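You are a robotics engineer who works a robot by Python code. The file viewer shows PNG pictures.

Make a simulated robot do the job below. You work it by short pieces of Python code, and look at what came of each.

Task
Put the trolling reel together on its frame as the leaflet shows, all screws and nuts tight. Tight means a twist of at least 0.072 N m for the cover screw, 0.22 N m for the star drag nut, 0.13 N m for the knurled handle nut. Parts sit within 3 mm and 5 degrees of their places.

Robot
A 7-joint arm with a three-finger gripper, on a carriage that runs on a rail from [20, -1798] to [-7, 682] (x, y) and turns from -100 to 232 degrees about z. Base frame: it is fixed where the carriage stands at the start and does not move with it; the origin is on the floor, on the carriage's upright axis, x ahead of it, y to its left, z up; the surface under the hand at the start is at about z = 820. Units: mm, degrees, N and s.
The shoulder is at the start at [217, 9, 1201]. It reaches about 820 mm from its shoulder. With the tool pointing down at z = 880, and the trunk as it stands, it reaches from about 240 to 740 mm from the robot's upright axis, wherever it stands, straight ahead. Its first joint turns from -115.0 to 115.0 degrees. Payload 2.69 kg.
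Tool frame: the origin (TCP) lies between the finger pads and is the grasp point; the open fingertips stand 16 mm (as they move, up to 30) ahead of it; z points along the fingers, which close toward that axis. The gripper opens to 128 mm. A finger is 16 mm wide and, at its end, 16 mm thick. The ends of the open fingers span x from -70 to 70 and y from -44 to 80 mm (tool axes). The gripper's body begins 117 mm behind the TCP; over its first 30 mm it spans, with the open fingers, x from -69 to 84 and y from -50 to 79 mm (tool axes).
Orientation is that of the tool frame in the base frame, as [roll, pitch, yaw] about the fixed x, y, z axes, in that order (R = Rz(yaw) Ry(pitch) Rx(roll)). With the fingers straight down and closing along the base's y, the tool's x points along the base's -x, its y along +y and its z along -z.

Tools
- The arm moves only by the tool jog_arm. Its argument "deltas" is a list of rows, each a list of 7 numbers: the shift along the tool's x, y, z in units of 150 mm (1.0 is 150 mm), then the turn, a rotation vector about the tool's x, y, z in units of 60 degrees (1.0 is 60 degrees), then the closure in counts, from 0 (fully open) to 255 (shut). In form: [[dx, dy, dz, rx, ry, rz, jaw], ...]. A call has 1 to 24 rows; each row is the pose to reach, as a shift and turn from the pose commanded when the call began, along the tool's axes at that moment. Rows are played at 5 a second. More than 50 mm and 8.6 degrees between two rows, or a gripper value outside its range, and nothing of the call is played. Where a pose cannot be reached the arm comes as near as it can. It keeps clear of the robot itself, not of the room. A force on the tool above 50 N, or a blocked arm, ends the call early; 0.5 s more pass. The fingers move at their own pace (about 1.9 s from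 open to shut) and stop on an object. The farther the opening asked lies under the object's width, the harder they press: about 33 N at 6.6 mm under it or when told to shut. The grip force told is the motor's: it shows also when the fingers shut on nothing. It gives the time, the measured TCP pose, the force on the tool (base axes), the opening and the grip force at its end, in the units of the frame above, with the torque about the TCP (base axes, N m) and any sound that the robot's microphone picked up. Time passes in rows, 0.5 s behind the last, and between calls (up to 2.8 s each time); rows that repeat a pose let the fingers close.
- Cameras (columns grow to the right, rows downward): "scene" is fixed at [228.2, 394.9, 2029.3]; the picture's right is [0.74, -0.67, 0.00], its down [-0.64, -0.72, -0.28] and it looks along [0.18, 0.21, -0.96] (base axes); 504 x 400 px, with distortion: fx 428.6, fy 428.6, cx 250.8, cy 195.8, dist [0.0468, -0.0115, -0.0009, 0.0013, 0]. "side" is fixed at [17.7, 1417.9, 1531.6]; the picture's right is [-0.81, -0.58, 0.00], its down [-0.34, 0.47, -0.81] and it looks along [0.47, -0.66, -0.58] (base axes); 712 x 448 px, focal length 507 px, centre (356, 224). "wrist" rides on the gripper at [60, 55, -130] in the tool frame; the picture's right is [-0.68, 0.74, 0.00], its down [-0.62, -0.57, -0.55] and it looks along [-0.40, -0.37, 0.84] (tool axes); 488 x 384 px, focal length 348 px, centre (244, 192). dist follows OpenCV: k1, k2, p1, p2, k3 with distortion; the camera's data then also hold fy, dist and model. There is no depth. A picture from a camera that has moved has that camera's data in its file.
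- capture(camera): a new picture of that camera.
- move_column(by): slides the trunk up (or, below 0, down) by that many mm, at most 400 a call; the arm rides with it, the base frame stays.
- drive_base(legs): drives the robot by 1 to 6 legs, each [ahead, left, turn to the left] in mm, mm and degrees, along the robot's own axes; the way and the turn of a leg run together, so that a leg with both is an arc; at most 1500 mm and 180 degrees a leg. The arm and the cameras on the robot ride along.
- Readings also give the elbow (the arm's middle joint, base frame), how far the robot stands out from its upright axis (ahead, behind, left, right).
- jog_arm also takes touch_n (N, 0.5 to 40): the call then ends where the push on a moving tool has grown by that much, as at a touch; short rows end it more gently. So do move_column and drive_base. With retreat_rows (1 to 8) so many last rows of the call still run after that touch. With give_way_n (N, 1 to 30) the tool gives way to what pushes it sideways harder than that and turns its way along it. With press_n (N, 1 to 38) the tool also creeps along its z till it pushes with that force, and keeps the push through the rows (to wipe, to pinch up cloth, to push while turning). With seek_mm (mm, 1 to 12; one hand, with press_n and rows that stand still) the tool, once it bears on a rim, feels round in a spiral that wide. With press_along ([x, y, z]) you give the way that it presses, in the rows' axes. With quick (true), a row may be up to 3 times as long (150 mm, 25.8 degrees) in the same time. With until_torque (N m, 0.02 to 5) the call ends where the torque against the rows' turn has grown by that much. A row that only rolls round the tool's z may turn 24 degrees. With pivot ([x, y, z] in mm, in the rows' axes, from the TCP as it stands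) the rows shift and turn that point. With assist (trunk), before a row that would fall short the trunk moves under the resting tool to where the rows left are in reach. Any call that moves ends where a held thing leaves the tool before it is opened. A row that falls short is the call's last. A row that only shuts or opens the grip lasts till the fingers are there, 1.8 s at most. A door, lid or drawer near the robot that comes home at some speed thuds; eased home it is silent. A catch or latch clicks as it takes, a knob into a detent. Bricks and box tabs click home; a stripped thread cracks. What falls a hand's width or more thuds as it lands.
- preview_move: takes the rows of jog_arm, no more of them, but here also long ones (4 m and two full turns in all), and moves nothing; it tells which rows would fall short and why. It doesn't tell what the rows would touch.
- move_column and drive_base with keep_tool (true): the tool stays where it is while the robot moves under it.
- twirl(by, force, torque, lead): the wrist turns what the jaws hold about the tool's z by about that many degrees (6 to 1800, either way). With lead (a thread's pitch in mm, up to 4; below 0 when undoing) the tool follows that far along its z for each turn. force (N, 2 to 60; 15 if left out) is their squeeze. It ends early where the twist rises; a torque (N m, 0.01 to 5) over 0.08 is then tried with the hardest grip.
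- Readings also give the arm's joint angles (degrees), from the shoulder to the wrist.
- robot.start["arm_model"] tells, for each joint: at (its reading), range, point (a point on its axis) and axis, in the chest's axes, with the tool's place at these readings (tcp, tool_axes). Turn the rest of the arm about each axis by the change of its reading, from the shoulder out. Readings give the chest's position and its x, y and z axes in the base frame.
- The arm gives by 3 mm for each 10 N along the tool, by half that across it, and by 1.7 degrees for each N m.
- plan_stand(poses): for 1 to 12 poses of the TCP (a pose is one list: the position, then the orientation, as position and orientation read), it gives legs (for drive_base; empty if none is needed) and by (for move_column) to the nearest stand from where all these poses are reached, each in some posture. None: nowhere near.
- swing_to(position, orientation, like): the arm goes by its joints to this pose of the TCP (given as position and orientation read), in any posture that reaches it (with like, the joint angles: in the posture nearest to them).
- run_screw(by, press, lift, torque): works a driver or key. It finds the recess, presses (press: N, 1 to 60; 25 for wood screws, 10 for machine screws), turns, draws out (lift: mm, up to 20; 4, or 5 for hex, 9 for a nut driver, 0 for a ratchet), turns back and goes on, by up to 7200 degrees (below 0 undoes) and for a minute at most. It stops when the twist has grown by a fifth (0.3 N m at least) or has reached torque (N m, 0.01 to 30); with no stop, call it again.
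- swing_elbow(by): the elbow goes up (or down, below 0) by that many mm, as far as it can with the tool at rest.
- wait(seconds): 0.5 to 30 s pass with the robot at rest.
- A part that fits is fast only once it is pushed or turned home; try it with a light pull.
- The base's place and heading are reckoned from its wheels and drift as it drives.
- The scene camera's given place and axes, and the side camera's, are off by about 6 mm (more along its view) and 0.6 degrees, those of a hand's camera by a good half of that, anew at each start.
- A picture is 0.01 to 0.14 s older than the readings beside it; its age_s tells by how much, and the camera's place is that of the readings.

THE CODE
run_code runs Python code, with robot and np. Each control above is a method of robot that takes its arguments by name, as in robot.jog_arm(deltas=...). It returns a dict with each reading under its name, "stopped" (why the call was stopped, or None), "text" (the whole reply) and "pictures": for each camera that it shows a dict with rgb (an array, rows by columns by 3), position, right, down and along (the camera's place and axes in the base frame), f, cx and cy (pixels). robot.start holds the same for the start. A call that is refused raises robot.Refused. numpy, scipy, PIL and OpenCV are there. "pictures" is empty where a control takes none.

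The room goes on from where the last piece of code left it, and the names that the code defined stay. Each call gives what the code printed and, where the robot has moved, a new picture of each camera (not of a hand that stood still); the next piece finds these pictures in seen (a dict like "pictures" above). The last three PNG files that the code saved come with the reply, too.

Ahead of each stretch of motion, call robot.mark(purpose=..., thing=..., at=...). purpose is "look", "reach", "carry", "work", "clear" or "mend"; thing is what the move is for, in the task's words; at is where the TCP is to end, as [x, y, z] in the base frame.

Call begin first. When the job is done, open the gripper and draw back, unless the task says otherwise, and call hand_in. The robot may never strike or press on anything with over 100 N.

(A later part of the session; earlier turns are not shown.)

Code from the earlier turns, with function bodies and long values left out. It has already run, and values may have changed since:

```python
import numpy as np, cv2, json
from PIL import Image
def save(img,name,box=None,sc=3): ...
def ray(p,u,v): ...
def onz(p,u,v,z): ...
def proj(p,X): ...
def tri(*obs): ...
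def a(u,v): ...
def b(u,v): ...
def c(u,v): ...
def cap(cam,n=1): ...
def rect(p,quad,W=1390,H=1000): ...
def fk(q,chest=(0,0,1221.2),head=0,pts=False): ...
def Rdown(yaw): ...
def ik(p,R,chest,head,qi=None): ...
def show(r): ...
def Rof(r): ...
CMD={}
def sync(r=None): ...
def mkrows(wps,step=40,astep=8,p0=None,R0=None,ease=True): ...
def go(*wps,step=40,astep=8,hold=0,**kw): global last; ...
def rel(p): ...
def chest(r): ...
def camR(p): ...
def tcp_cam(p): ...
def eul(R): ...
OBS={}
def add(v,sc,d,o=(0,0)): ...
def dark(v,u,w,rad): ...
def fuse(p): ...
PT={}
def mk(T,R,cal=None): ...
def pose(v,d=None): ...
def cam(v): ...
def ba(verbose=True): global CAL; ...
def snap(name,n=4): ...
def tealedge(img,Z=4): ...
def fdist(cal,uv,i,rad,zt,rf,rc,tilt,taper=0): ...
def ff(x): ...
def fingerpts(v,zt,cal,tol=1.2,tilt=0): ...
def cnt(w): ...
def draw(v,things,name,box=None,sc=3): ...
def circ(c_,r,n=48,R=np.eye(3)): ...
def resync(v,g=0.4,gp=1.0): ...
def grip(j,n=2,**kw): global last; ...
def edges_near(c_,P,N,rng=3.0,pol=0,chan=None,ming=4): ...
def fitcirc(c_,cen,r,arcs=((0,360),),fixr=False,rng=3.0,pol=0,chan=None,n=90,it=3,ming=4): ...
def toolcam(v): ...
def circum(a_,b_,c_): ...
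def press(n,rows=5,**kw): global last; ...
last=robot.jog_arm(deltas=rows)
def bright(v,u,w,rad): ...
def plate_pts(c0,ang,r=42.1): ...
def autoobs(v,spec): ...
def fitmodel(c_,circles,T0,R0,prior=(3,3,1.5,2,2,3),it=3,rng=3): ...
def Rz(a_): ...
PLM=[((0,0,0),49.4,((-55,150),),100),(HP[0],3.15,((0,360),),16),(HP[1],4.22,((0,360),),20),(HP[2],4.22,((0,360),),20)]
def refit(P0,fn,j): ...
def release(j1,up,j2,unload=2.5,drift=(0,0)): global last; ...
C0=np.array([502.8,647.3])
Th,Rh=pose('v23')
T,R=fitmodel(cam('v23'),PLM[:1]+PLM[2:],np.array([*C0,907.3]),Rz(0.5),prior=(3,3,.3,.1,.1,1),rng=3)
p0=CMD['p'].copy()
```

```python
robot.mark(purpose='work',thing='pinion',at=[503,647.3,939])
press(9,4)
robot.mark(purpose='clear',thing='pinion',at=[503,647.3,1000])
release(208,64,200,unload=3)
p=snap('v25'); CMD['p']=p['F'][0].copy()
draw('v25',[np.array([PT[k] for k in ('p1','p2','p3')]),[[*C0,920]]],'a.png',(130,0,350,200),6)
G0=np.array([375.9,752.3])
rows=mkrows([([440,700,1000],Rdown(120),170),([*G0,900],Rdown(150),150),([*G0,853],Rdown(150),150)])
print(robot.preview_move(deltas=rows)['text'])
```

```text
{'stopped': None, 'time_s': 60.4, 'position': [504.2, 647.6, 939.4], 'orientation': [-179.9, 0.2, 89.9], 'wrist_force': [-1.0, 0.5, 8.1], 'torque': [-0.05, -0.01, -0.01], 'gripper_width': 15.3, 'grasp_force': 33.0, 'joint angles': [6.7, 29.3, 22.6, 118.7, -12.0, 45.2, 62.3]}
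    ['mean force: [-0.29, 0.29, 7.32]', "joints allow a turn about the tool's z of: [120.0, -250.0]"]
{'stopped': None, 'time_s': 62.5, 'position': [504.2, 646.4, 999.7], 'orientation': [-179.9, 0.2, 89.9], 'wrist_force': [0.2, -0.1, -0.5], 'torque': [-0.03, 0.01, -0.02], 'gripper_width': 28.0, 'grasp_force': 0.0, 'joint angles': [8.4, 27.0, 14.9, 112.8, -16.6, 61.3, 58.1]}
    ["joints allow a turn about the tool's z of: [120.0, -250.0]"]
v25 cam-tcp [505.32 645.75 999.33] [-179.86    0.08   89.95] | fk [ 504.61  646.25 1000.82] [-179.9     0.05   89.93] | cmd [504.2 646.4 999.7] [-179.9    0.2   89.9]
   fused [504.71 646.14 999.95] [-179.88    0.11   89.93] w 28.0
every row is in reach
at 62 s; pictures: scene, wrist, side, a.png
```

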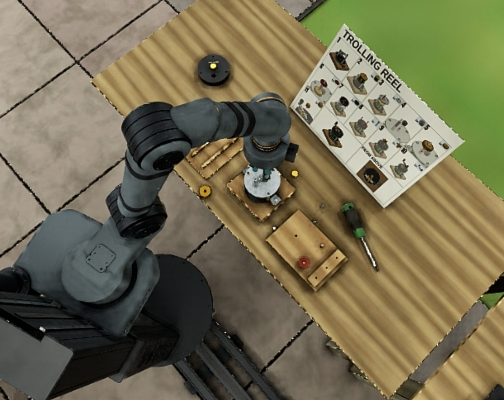

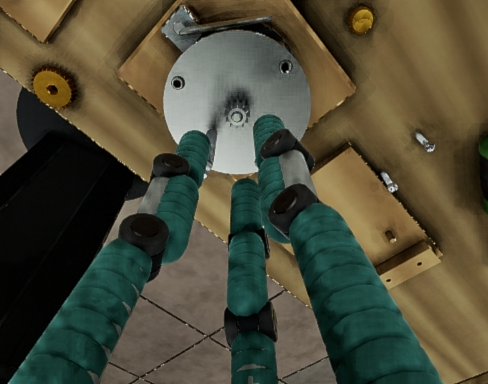

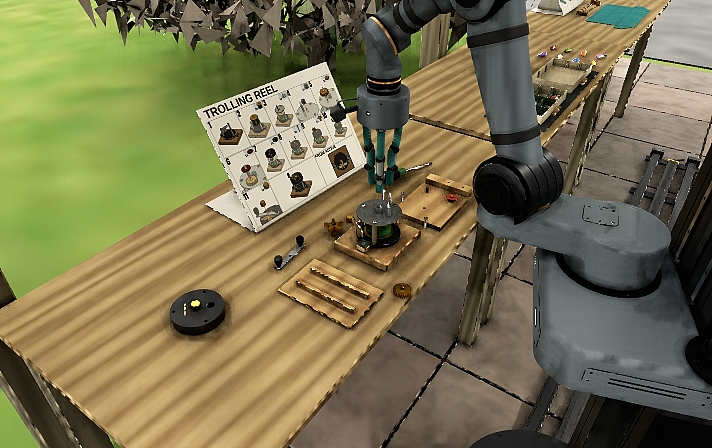

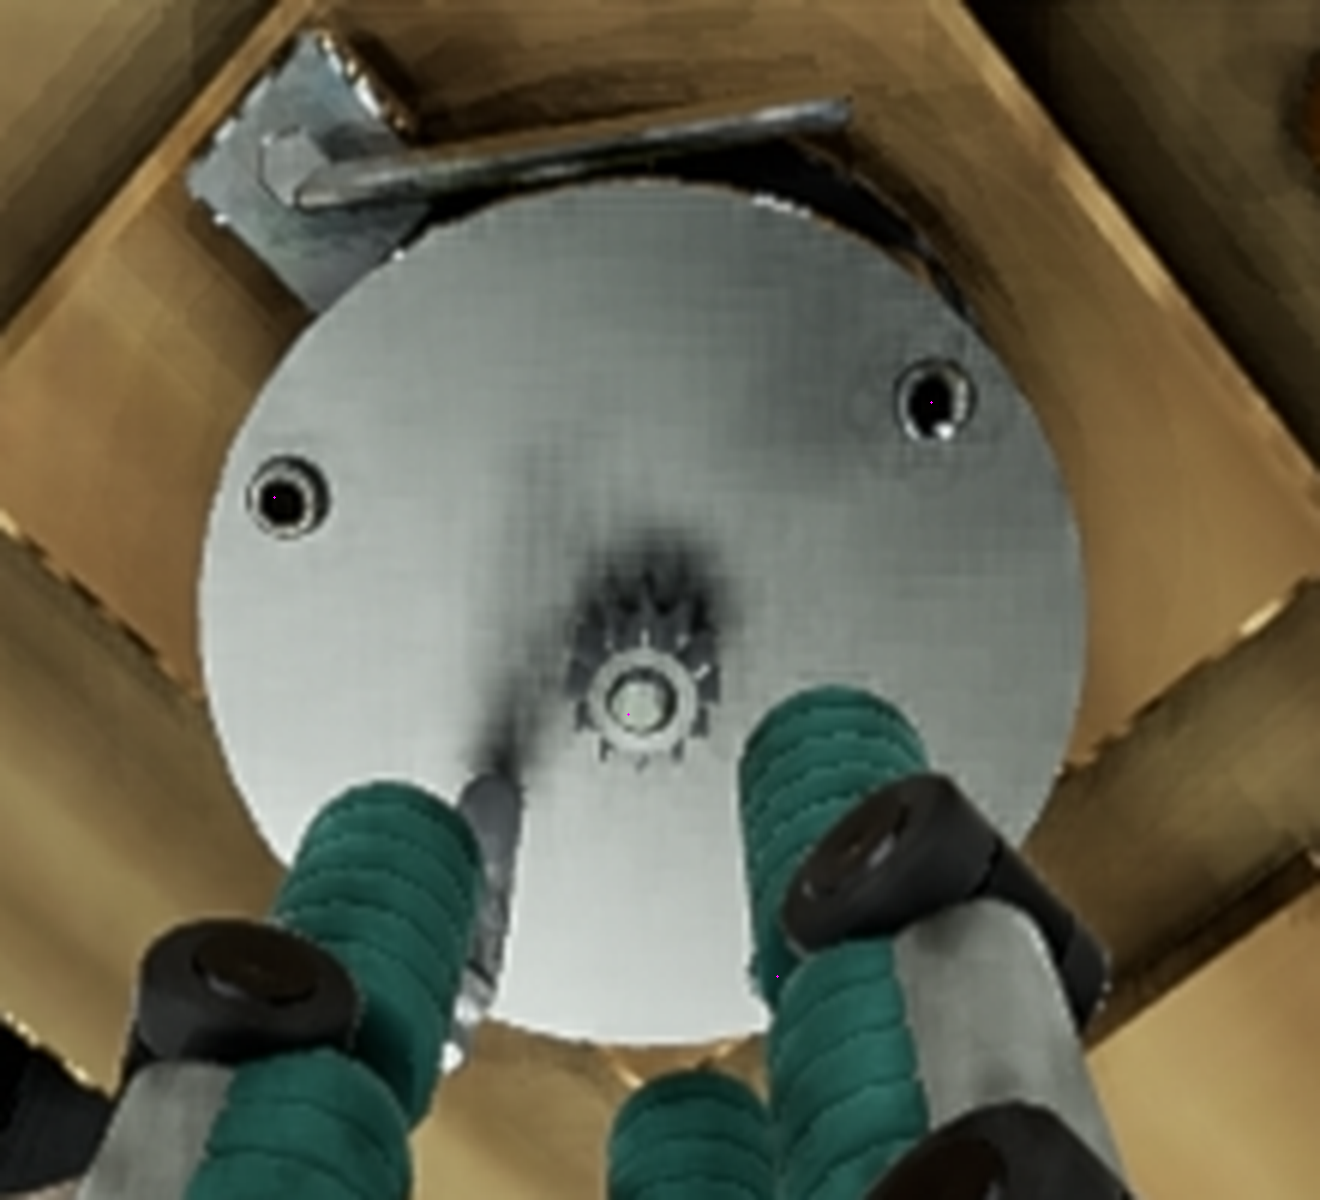

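```python
for v in ('v15','v17','v19','v23','v24','v25'):
    u,w=proj(cam(v),[*G0,829.5]); u2,w2=dark(v,u,w,9); OBS[(v,'gear')]=[u2,w2,0.4]; print(v,round(u2-u,1),round(w2-w,1),end='; ')
for v in ('v17','v23','v24','v25'): autoobs(v,{'bhole':5} if v!='v25' else {})
for v in ('v19','v23','v24','v25'):
    for k in ('p1','p3'):
        u,w=proj(cam(v),PT[k]); OBS[(v,k)]=[*dark(v,u,w,5 if v in('v19','v25') else 6),0.4]
ba(False)
for k in ('gear','fhole','p1','p2','p3'): print(k,PT[k].round(2))
def ortho(c_,cen,half,z,res=0.05,name=None):
    xs=np.arange(-half,half,res); X,Y=np.meshgrid(xs,-xs)
    P=np.stack([cen[0]+X.ravel(),cen[1]+Y.ravel(),np.full(X.size,z)],1); uv=proj(c_,P).reshape(*X.shape,2).astype(np.float32)
    im=cv2.remap(c_['rgb'].astype(np.float32),uv[...,0]-.5,uv[...,1]-.5,cv2.INTER_CUBIC); im=np.clip(im,0,255).astype(np.uint8)
    n=im.shape[0]; cv2.drawMarker(im,(n//2,n//2),(255,0,255),cv2.MARKER_CROSS,20,1)
    if name: Image.fromarray(im).save(name)
    return im
ortho(cam('v24'),PT['gear'],25,PT['gear'][2],name='a.png')
ortho(cam('v25'),[503.3,647.3],15,919,res=.03,name='b.png')
```

```text
v15 1.7 0.7; v17 3.0 2.0; v19 1.6 0.4; v23 1.9 -0.2; v24 2.4 -0.9; v25 3.1 0.2; bhole 0.78 0.86; 
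bhole -0.06 0.06; 
bhole 0.42 -0.3; 

CAL [-1.01  4.86 -2.77 -0.21 -0.09 -0.04] sd [0.3  0.28 1.23 0.08 0.05 0.04]
gear [375.23 751.74 826.48]
fhole [502.96 647.3  853.42]
p1 [545.62 647.54 907.93]
p2 [489.06 606.9  907.55]
p3 [487.81 687.11 908.02]
at 62 s; pictures: a.png, b.png
```

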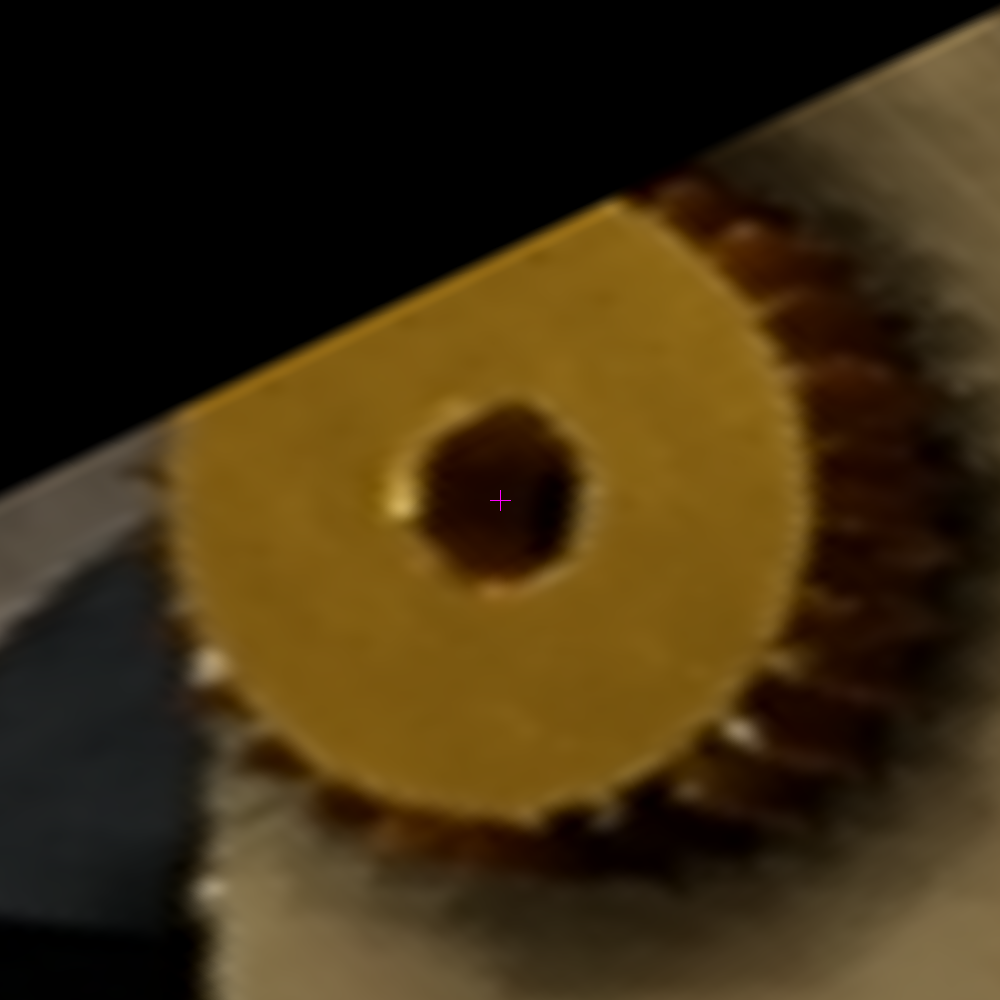

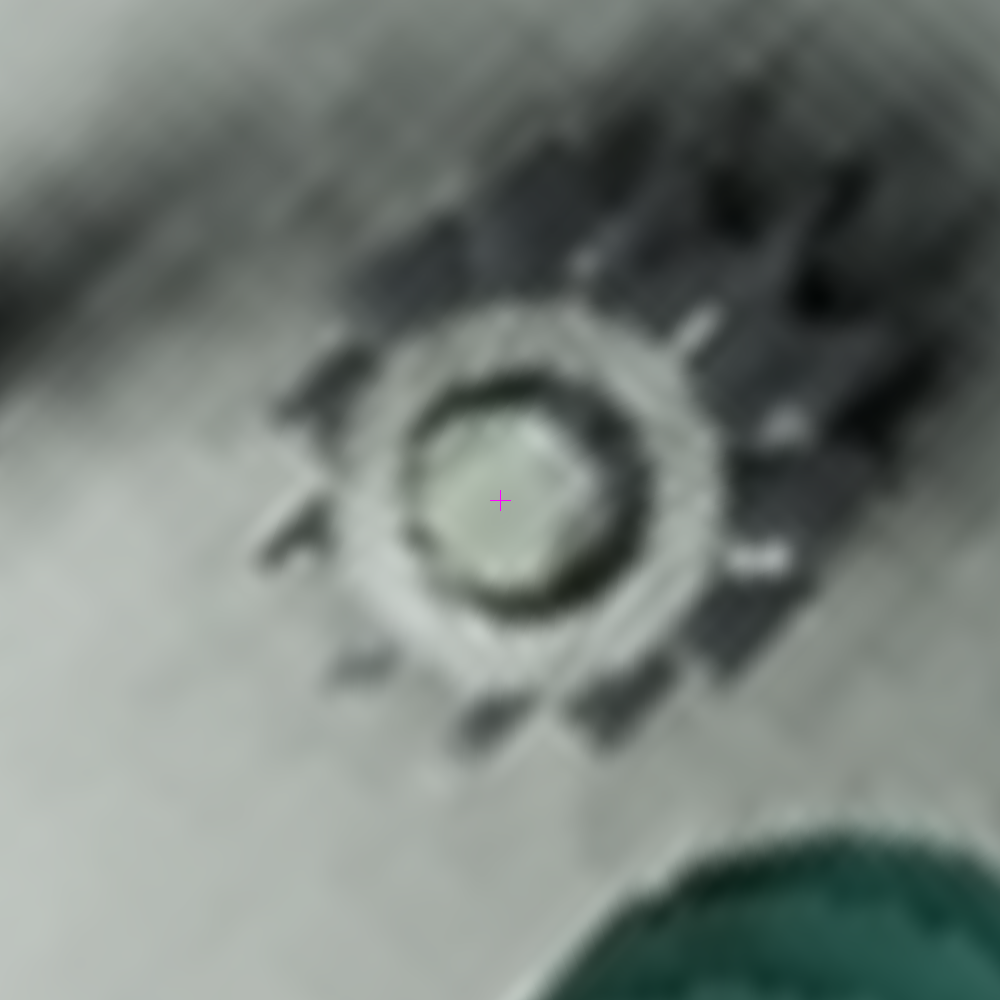

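```python
robot.mark(purpose='reach',thing='main gear',at=[375.3,751.8,853])
G0=np.array([375.3,751.8])
go(([440,700,995],118,175),([379,749,905],148,145),([*G0,882],150,145))
p=snap('v26')
ortho(cam('v26'),G0,25,829,name='a.png')
```

```text
{'stopped': None, 'time_s': 64.8, 'position': [374.7, 753.2, 882.4], 'orientation': [179.6, 0.0, 149.9], 'wrist_force': [-0.8, -0.9, 0.2], 'torque': [-0.04, -0.02, 0.0], 'gripper_width': 54.8, 'grasp_force': 0.0, 'joint angles': [-21.9, 55.9, 20.4, 147.9, -2.0, 13.4, 11.3]}
    ["joints allow a turn about the tool's z of: [160.0, -180.0]"]
v26 cam-tcp [375.69 754.23 881.93] [179.72  -0.   150.01] | fk [374.86 752.28 882.9 ] [179.71   0.03 149.89] | cmd [375.3 751.8 882. ] [180.   0. 150.]
   fused [375.08 753.24 882.41] [179.68   0.01 149.93] w 54.8
at 65 s; pictures: scene, wrist, side, a.png
```

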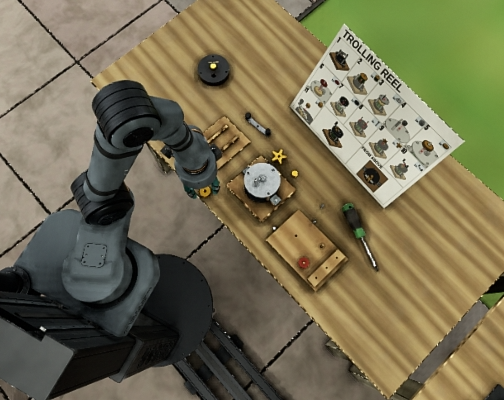

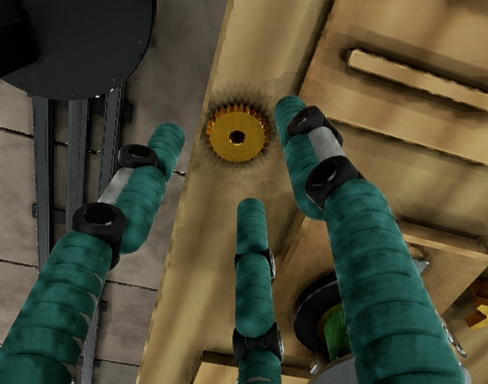

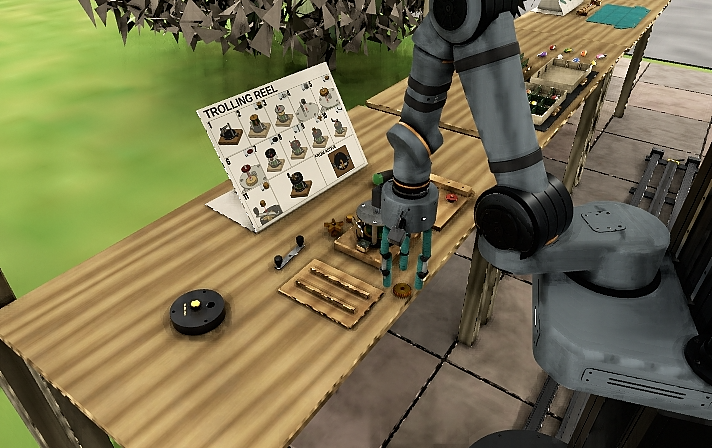

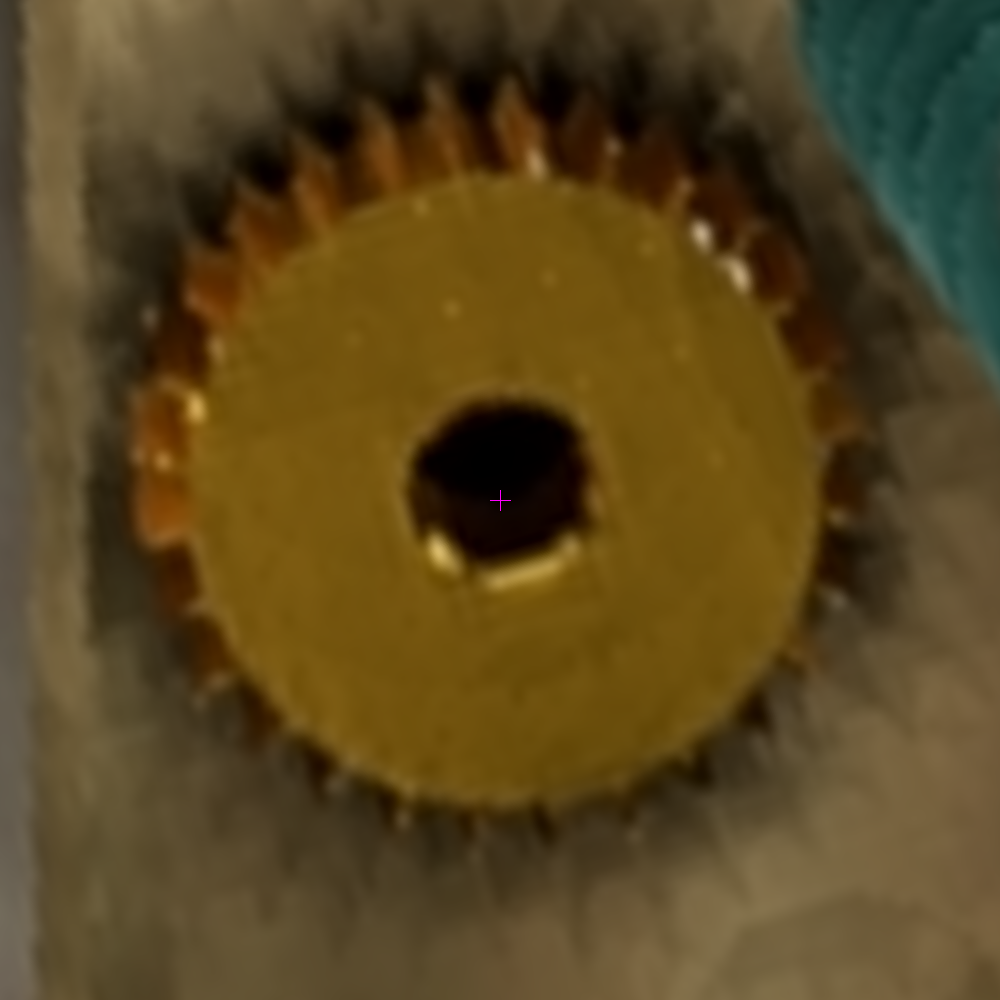

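```python
c_=cam('v26'); print(fitcirc(c_,[*G0,829],15.8,rng=2), onz(c_,333,0,824), onz(c_,298,103,824))
ch=chest(last); print(ch)
print(ik(np.array([*G0,853]),Rdown(150),*ch,qi=last['joint angles']))
draw('v26',[circ([375.4+30*np.cos(t),752.2+30*np.sin(t),823],8,24) for t in np.radians([60,180,300])],'a.png',(150,40,370,240),5)
```

```text
(array([375.48, 752.31, 829.  ]), 15.86, 0.08, 86) [399.53858079 833.14667434 824.        ] [402.65596244 780.68360604 824.        ]
([-7.6, 678.3, 1127.1], np.float64(19.895482646149752))
(array([-24.3,  58.9,  28.5, 147. ,  -1.3,   5.2,  13.9]), 0.0)
at 65 s; pictures: a.png
```

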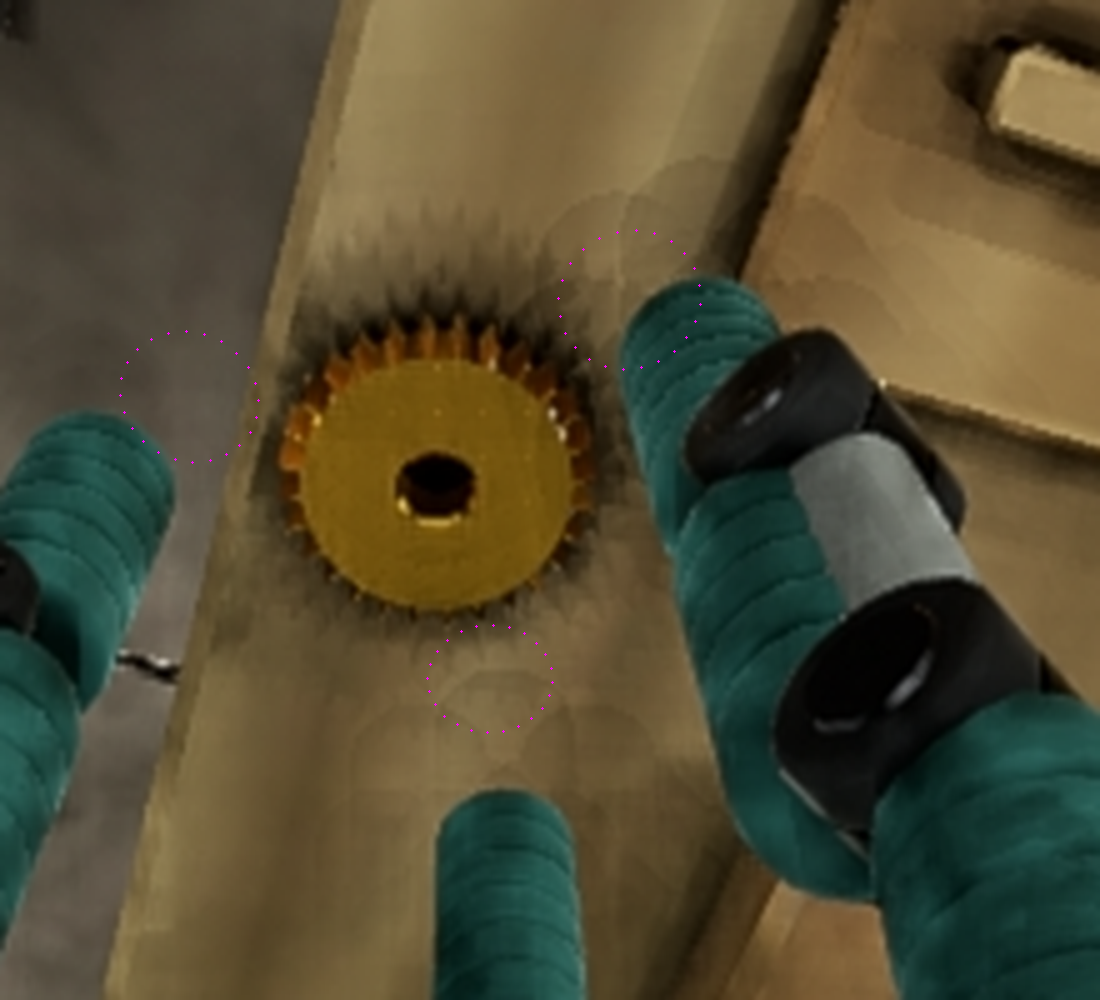

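```python
go(([375.4,752.0,866],150,167),([375.4,752.0,851.6],150,167),step=8,touch_n=4)
p=snap('v27')
grip(255,2)
p=snap('v28')
c_=toolcam('v28'); zt=pose('v28')[0][2]-829
print(zt,fitcirc(c_,[0,0,zt],15.86,((0,70),(110,180),(240,300)),rng=2))
draw(c_,[circ([0,0,zt],15.86,32)],'a.png',(170,90,310,220),8)
```

```text
{'stopped': None, 'time_s': 66.6, 'position': [374.7, 752.7, 851.2], 'orientation': [179.6, -0.1, 149.9], 'wrist_force': [0.0, 0.5, -0.1], 'torque': [0.03, 0.01, -0.03], 'gripper_width': 43.5, 'grasp_force': 0.0, 'joint angles': [-30.5, 67.4, 29.3, 143.5, 0.6, 8.4, 8.3]}
    ["joints allow a turn about the tool's z of: [160.0, -190.0]"]
v27 cam-tcp [375.5  753.13 851.65] [179.69  -0.14 149.97] | fk [374.29 752.96 853.12] [179.68  -0.14 149.91] | cmd [375.4 752.  851.6] [180.   0. 150.]
   fused [374.83 752.93 851.99] [179.66  -0.13 149.93] w 43.5
{'stopped': None, 'time_s': 67.8, 'position': [374.8, 752.9, 851.2], 'orientation': [179.6, -0.1, 149.9], 'wrist_force': [-0.2, -0.2, -0.4], 'torque': [0.06, -0.01, -0.01], 'gripper_width': 36.3, 'grasp_force': 32.9, 'joint angles': [-30.5, 67.4, 29.3, 143.4, 0.4, 8.4, 8.5]}
    ['mean force: [-0.1, 0.01, 0.02]', "joints allow a turn about the tool's z of: [160.0, -190.0]"]
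v28 cam-tcp [375.64 753.33 851.54] [179.71  -0.07 149.99] | fk [374.9  752.98 853.23] [179.69  -0.03 149.9 ] | cmd [375.4 752.  851.6] [180.   0. 150.]
   fused [375.11 753.07 851.99] [179.66  -0.07 149.93] w 36.3
22.9917813238568 (array([ 0.08, -0.04, 22.99]), 15.87, 0.07, 42)
at 68 s; pictures: scene, wrist, side, a.png
```

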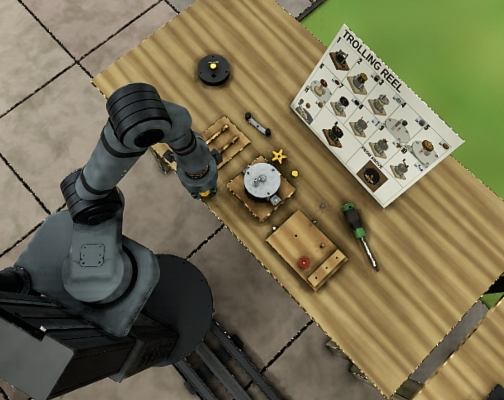

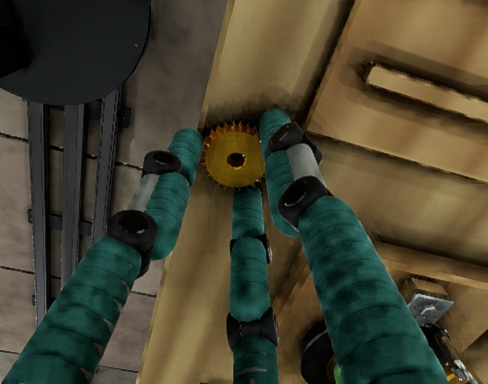

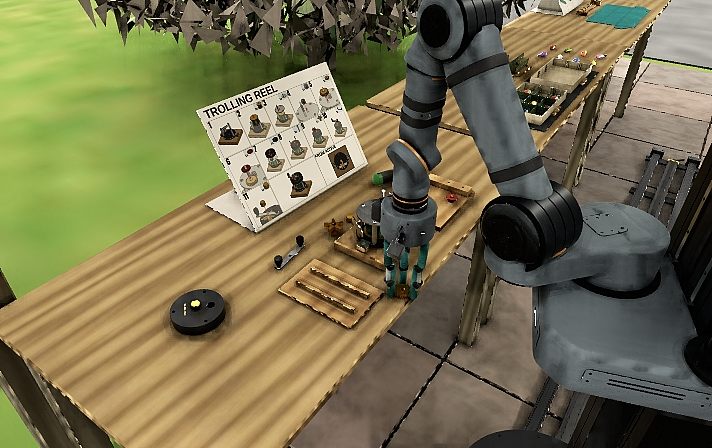

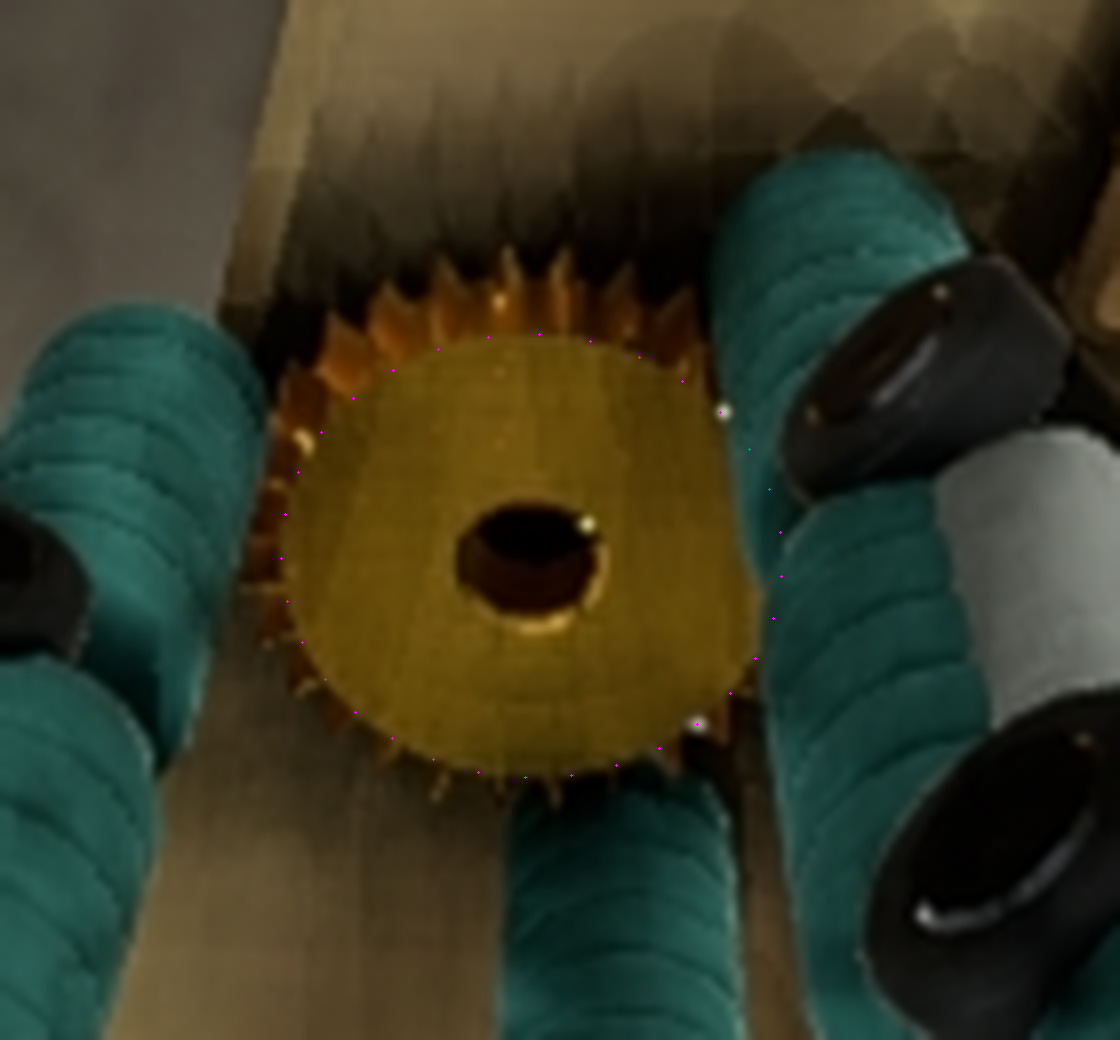

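```python
tp=[(330,312),(388,282),(443,257),(507,245),(567,247),(632,262),(692,285)]
X=np.array([onz(c_,170+u/8,90+w/8,30.5) for u,w in tp]); at=np.degrees(np.arctan2(X[:,1],X[:,0])); print(np.hypot(X[:,0],X[:,1]).round(1),at.round(1),(at%12).round(1))
ph=np.degrees(np.angle(np.exp(1j*np.radians(at)*30).mean()))/30; print('tool phase',ph)
# base angle = yaw - tool angle ; want 1 deg (mod 12)
yg=150+((1+ph-150+6)%12-6); print(yg)
robot.mark(purpose='carry',thing='main gear',at=[478.3,647.0,938.5])
S1=np.array([478.3,647.0])
go(([377,751,885],150),([425,705,990],yg),([474,651,1010],yg),([*S1,1008],yg))
go(([*S1,1000],yg),step=4)
p=snap('v29'); Th,Rh=pose('v29')
draw('v29',[np.array([PT[k] for k in ('p1','p2','p3')]),np.array([[*S1,z] for z in range(907,965,4)])],'a.png',(130,20,370,220),5.5)
```

```text
[19.  18.4 18.6 18.6 18.6 18.5 18.8] [ 0.7 13.6 25.6 38.1 49.6 62.5 74.9] [0.7 1.6 1.6 2.1 1.6 2.5 2.9]
tool phase 1.861943274199318
146.86194327419932
{'stopped': None, 'time_s': 69.7, 'position': [475.5, 648.2, 1006.6], 'orientation': [179.8, 0.3, 147.1], 'wrist_force': [0.1, -0.5, -0.3], 'torque': [-0.02, 0.0, 0.02], 'gripper_width': 36.3, 'grasp_force': 33.2, 'joint angles': [-13.4, 58.3, 16.5, 108.3, -17.3, 64.6, -9.9]}
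    ["joints allow a turn about the tool's z of: [190.0, -170.0]"]
{'stopped': None, 'time_s': 70.5, 'position': [477.3, 646.7, 998.9], 'orientation': [179.8, 0.0, 147.1], 'wrist_force': [0.6, -0.2, -0.7], 'torque': [0.0, -0.04, -0.01], 'gripper_width': 36.3, 'grasp_force': 32.6, 'joint angles': [-13.7, 58.7, 17.3, 109.0, -16.7, 62.8, -9.4]}
    ["joints allow a turn about the tool's z of: [190.0, -170.0]"]
v29 cam-tcp [476.97 647.53 998.48] [179.85   0.02 147.21] | fk [476.88 648.31 999.44] [179.77   0.04 147.15] | cmd [ 478.3  647.  1000. ] [180.     0.   146.86]
   fused [477.05 647.51 998.94] [179.81   0.02 147.15] w 36.3
at 71 s; pictures: scene, wrist, side, a.png
```

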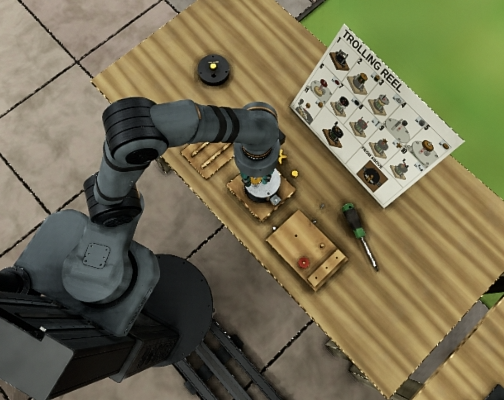

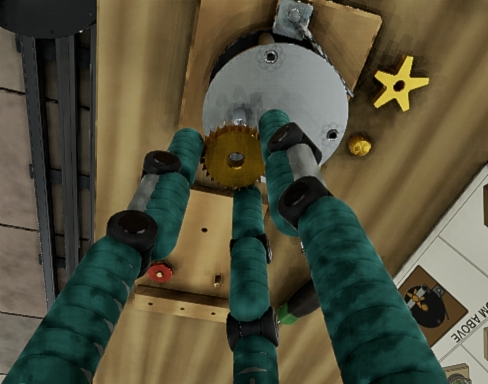

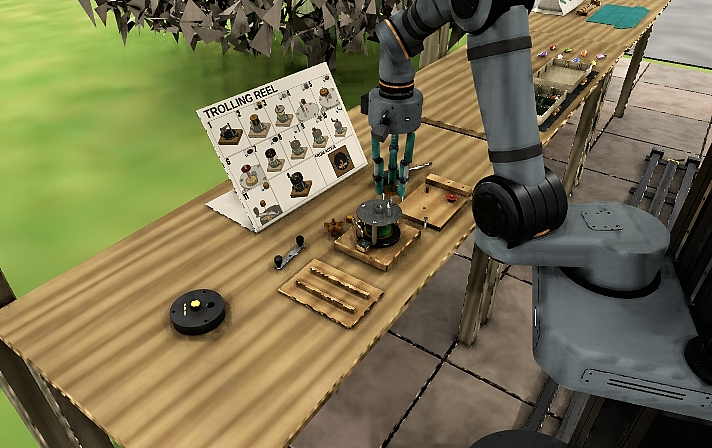

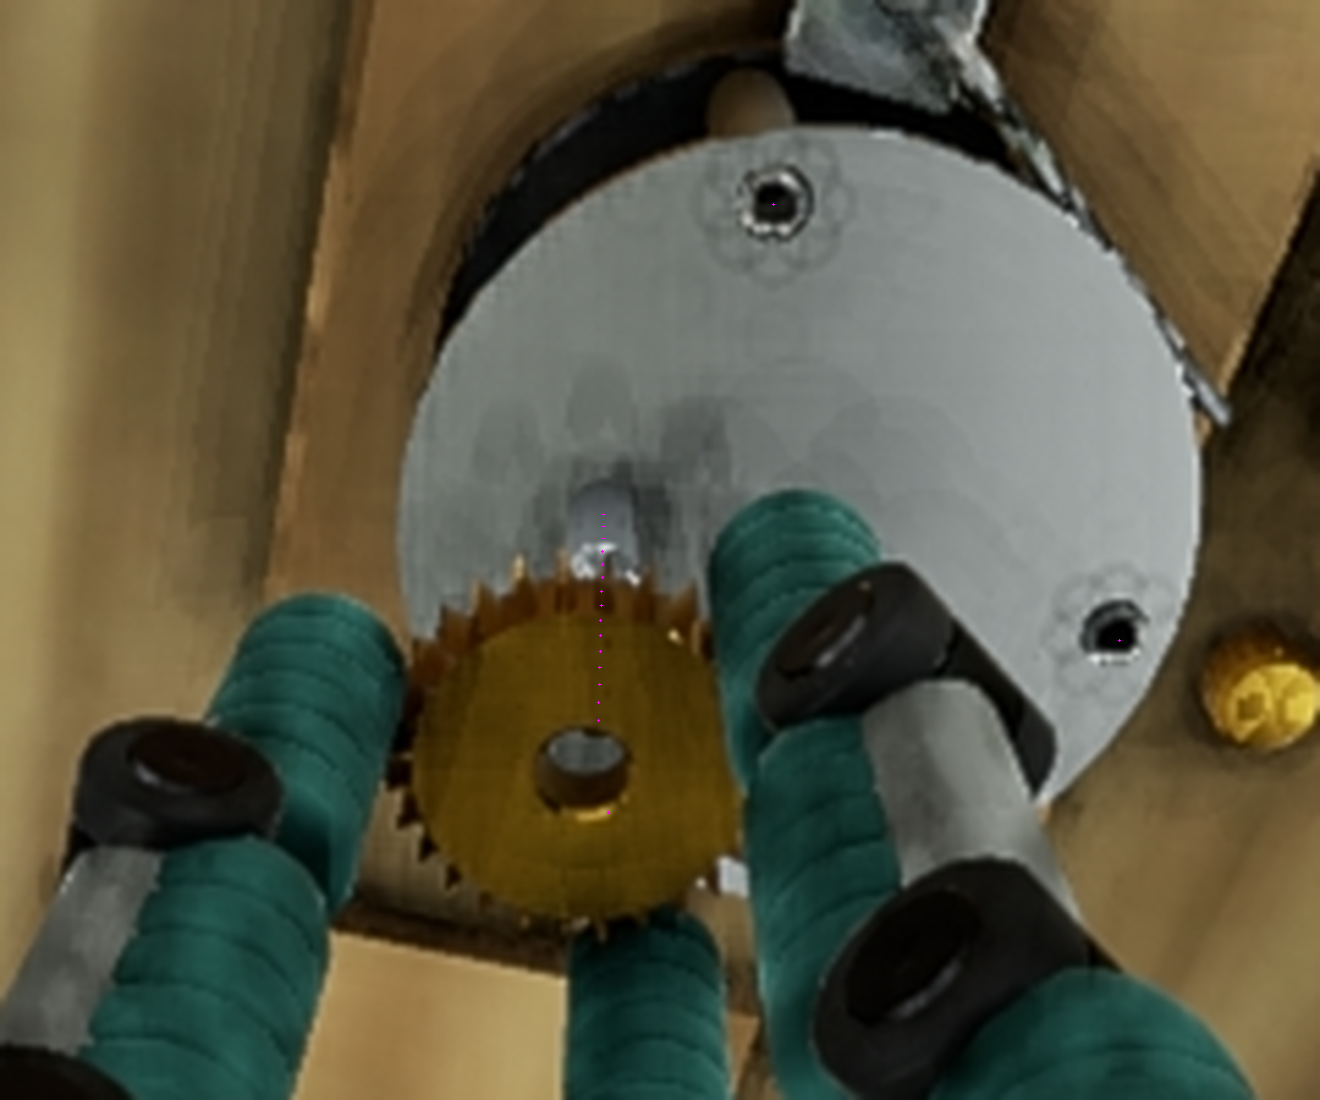

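```python
p0=CMD['p'].copy()
go((p0+[0.9,-0.3,-4],yg),(p0+[0.9,-0.3,-66],yg),step=4,touch_n=4)
p=snap('v30')
draw('v30',[np.array([PT[k] for k in ('p1','p2','p3')]),np.array([[*S1,z] for z in range(907,965,4)])],'a.png',(130,30,400,240),5)
```

```text
{'stopped': "stopped in row 15: the force on the tool changed by as much as was asked; the commanded pose now lies on the row's line, as far along as the tool got", 'time_s': 74.0, 'position': [478.0, 647.4, 950.5], 'orientation': [179.8, 0.1, 147.1], 'wrist_force': [-0.6, 0.2, 1.0], 'torque': [-0.01, 0.0, 0.0], 'gripper_width': 36.3, 'grasp_force': 32.7, 'joint angles': [-15.5, 60.9, 23.5, 113.0, -13.1, 50.7, -6.2]}
    ["joints allow a turn about the tool's z of: [180.0, -180.0]", "stopped in row 15: the force on the tool changed by as much as was asked; the commanded pose now lies on the row's line, as far along as the tool got"]
v30 cam-tcp [478.07 647.34 950.84] [179.94   0.   147.1 ] | fk [477.16 648.12 949.75] [179.85  -0.04 147.19] | cmd [478.  647.4 950.5] [179.8   0.1 147.1]
   fused [477.74 647.62 950.36] [179.86   0.02 147.13] w 36.3
at 74 s; pictures: scene, wrist, side, a.png
```

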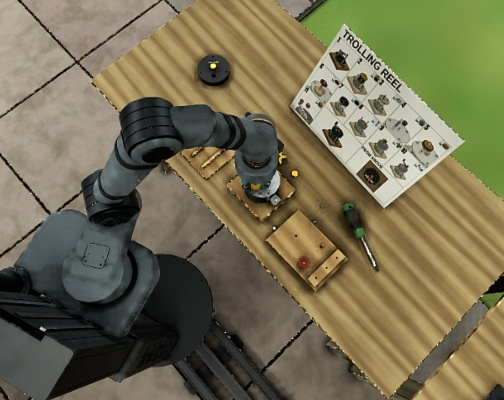

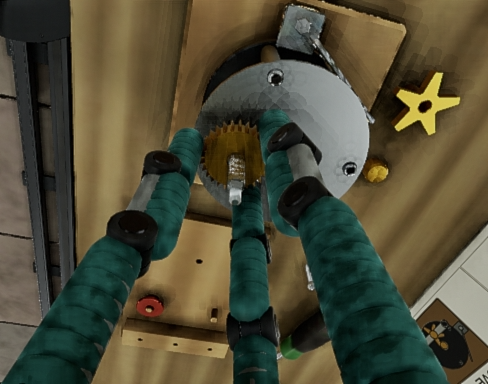

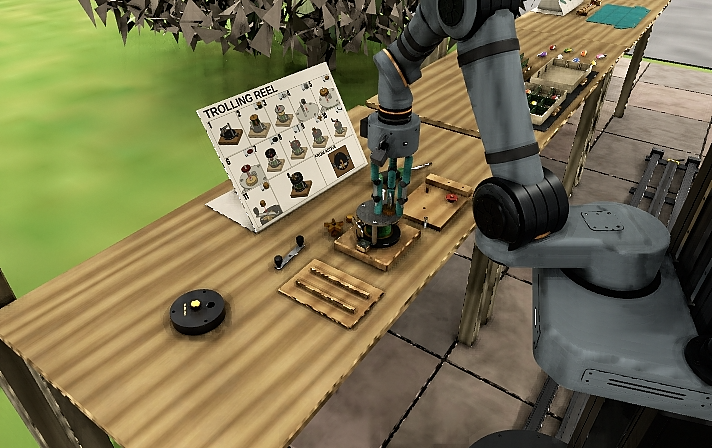

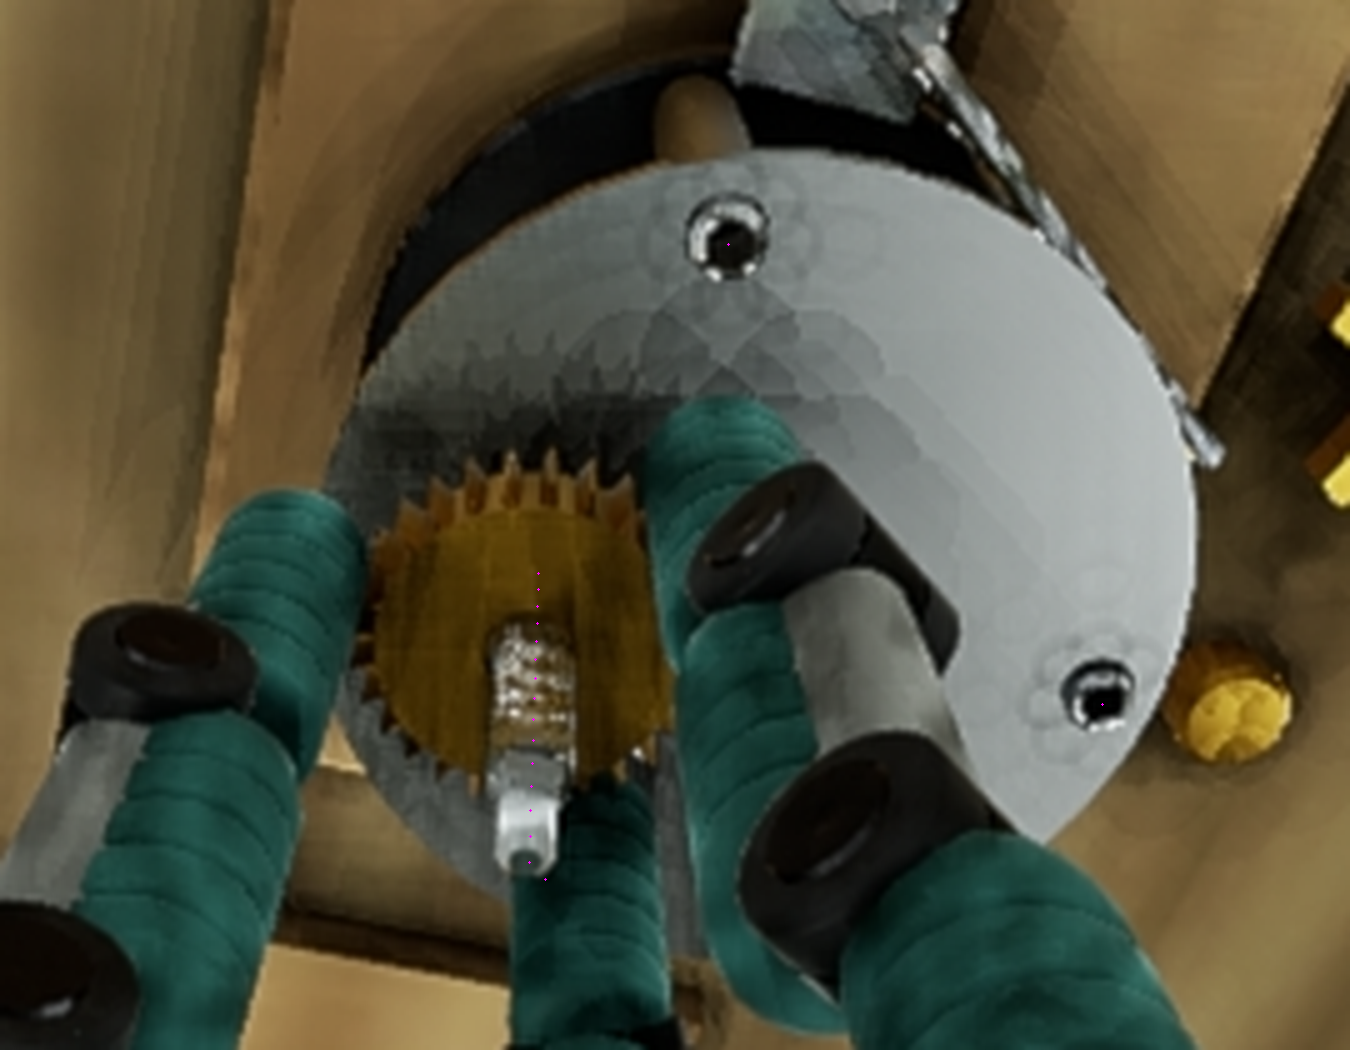

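```python
c_=toolcam('v30'); print(fitcirc(c_,[0,0,23],15.86,((0,70),(110,180),(240,300)),rng=2))
robot.mark(purpose='work',thing='main gear',at=[478,647.3,938.8])
rows=[[0,0,0,0,0,a_/60,255] for a_ in (0,1.5,3,4.5,6,4,2,0,-2,-4)]
last=robot.jog_arm(deltas=rows,press_n=4); show(last); sync()
p=snap('v31')
draw('v31',[np.array([PT[k] for k in ('p1','p2','p3')])],'a.png',(130,30,400,240),5)
```

```text
(array([ 0.27, -0.18, 23.  ]), 15.82, 0.12, 45)
{'stopped': None, 'time_s': 76.4, 'position': [478.0, 648.2, 940.7], 'orientation': [-179.9, -0.2, 151.2], 'wrist_force': [-0.6, 0.1, 0.8], 'torque': [-0.04, -0.02, -0.02], 'gripper_width': 36.3, 'grasp_force': 32.8, 'joint angles': [-15.1, 60.3, 24.6, 113.5, -12.8, 48.9, -9.1]}
    ["joints allow a turn about the tool's z of: [180.0, -170.0]"]
v31 cam-tcp [480.34 647.17 942.31] [-179.9    -0.18  151.15] | fk [478.29 647.41 941.85] [-180.     -0.1   150.97] | cmd [478.  648.2 940.7] [-179.9   -0.2  151.2]
   fused [478.88 647.59 941.62] [-179.93   -0.16  151.11] w 36.3
at 76 s; pictures: scene, wrist, side, a.png
```

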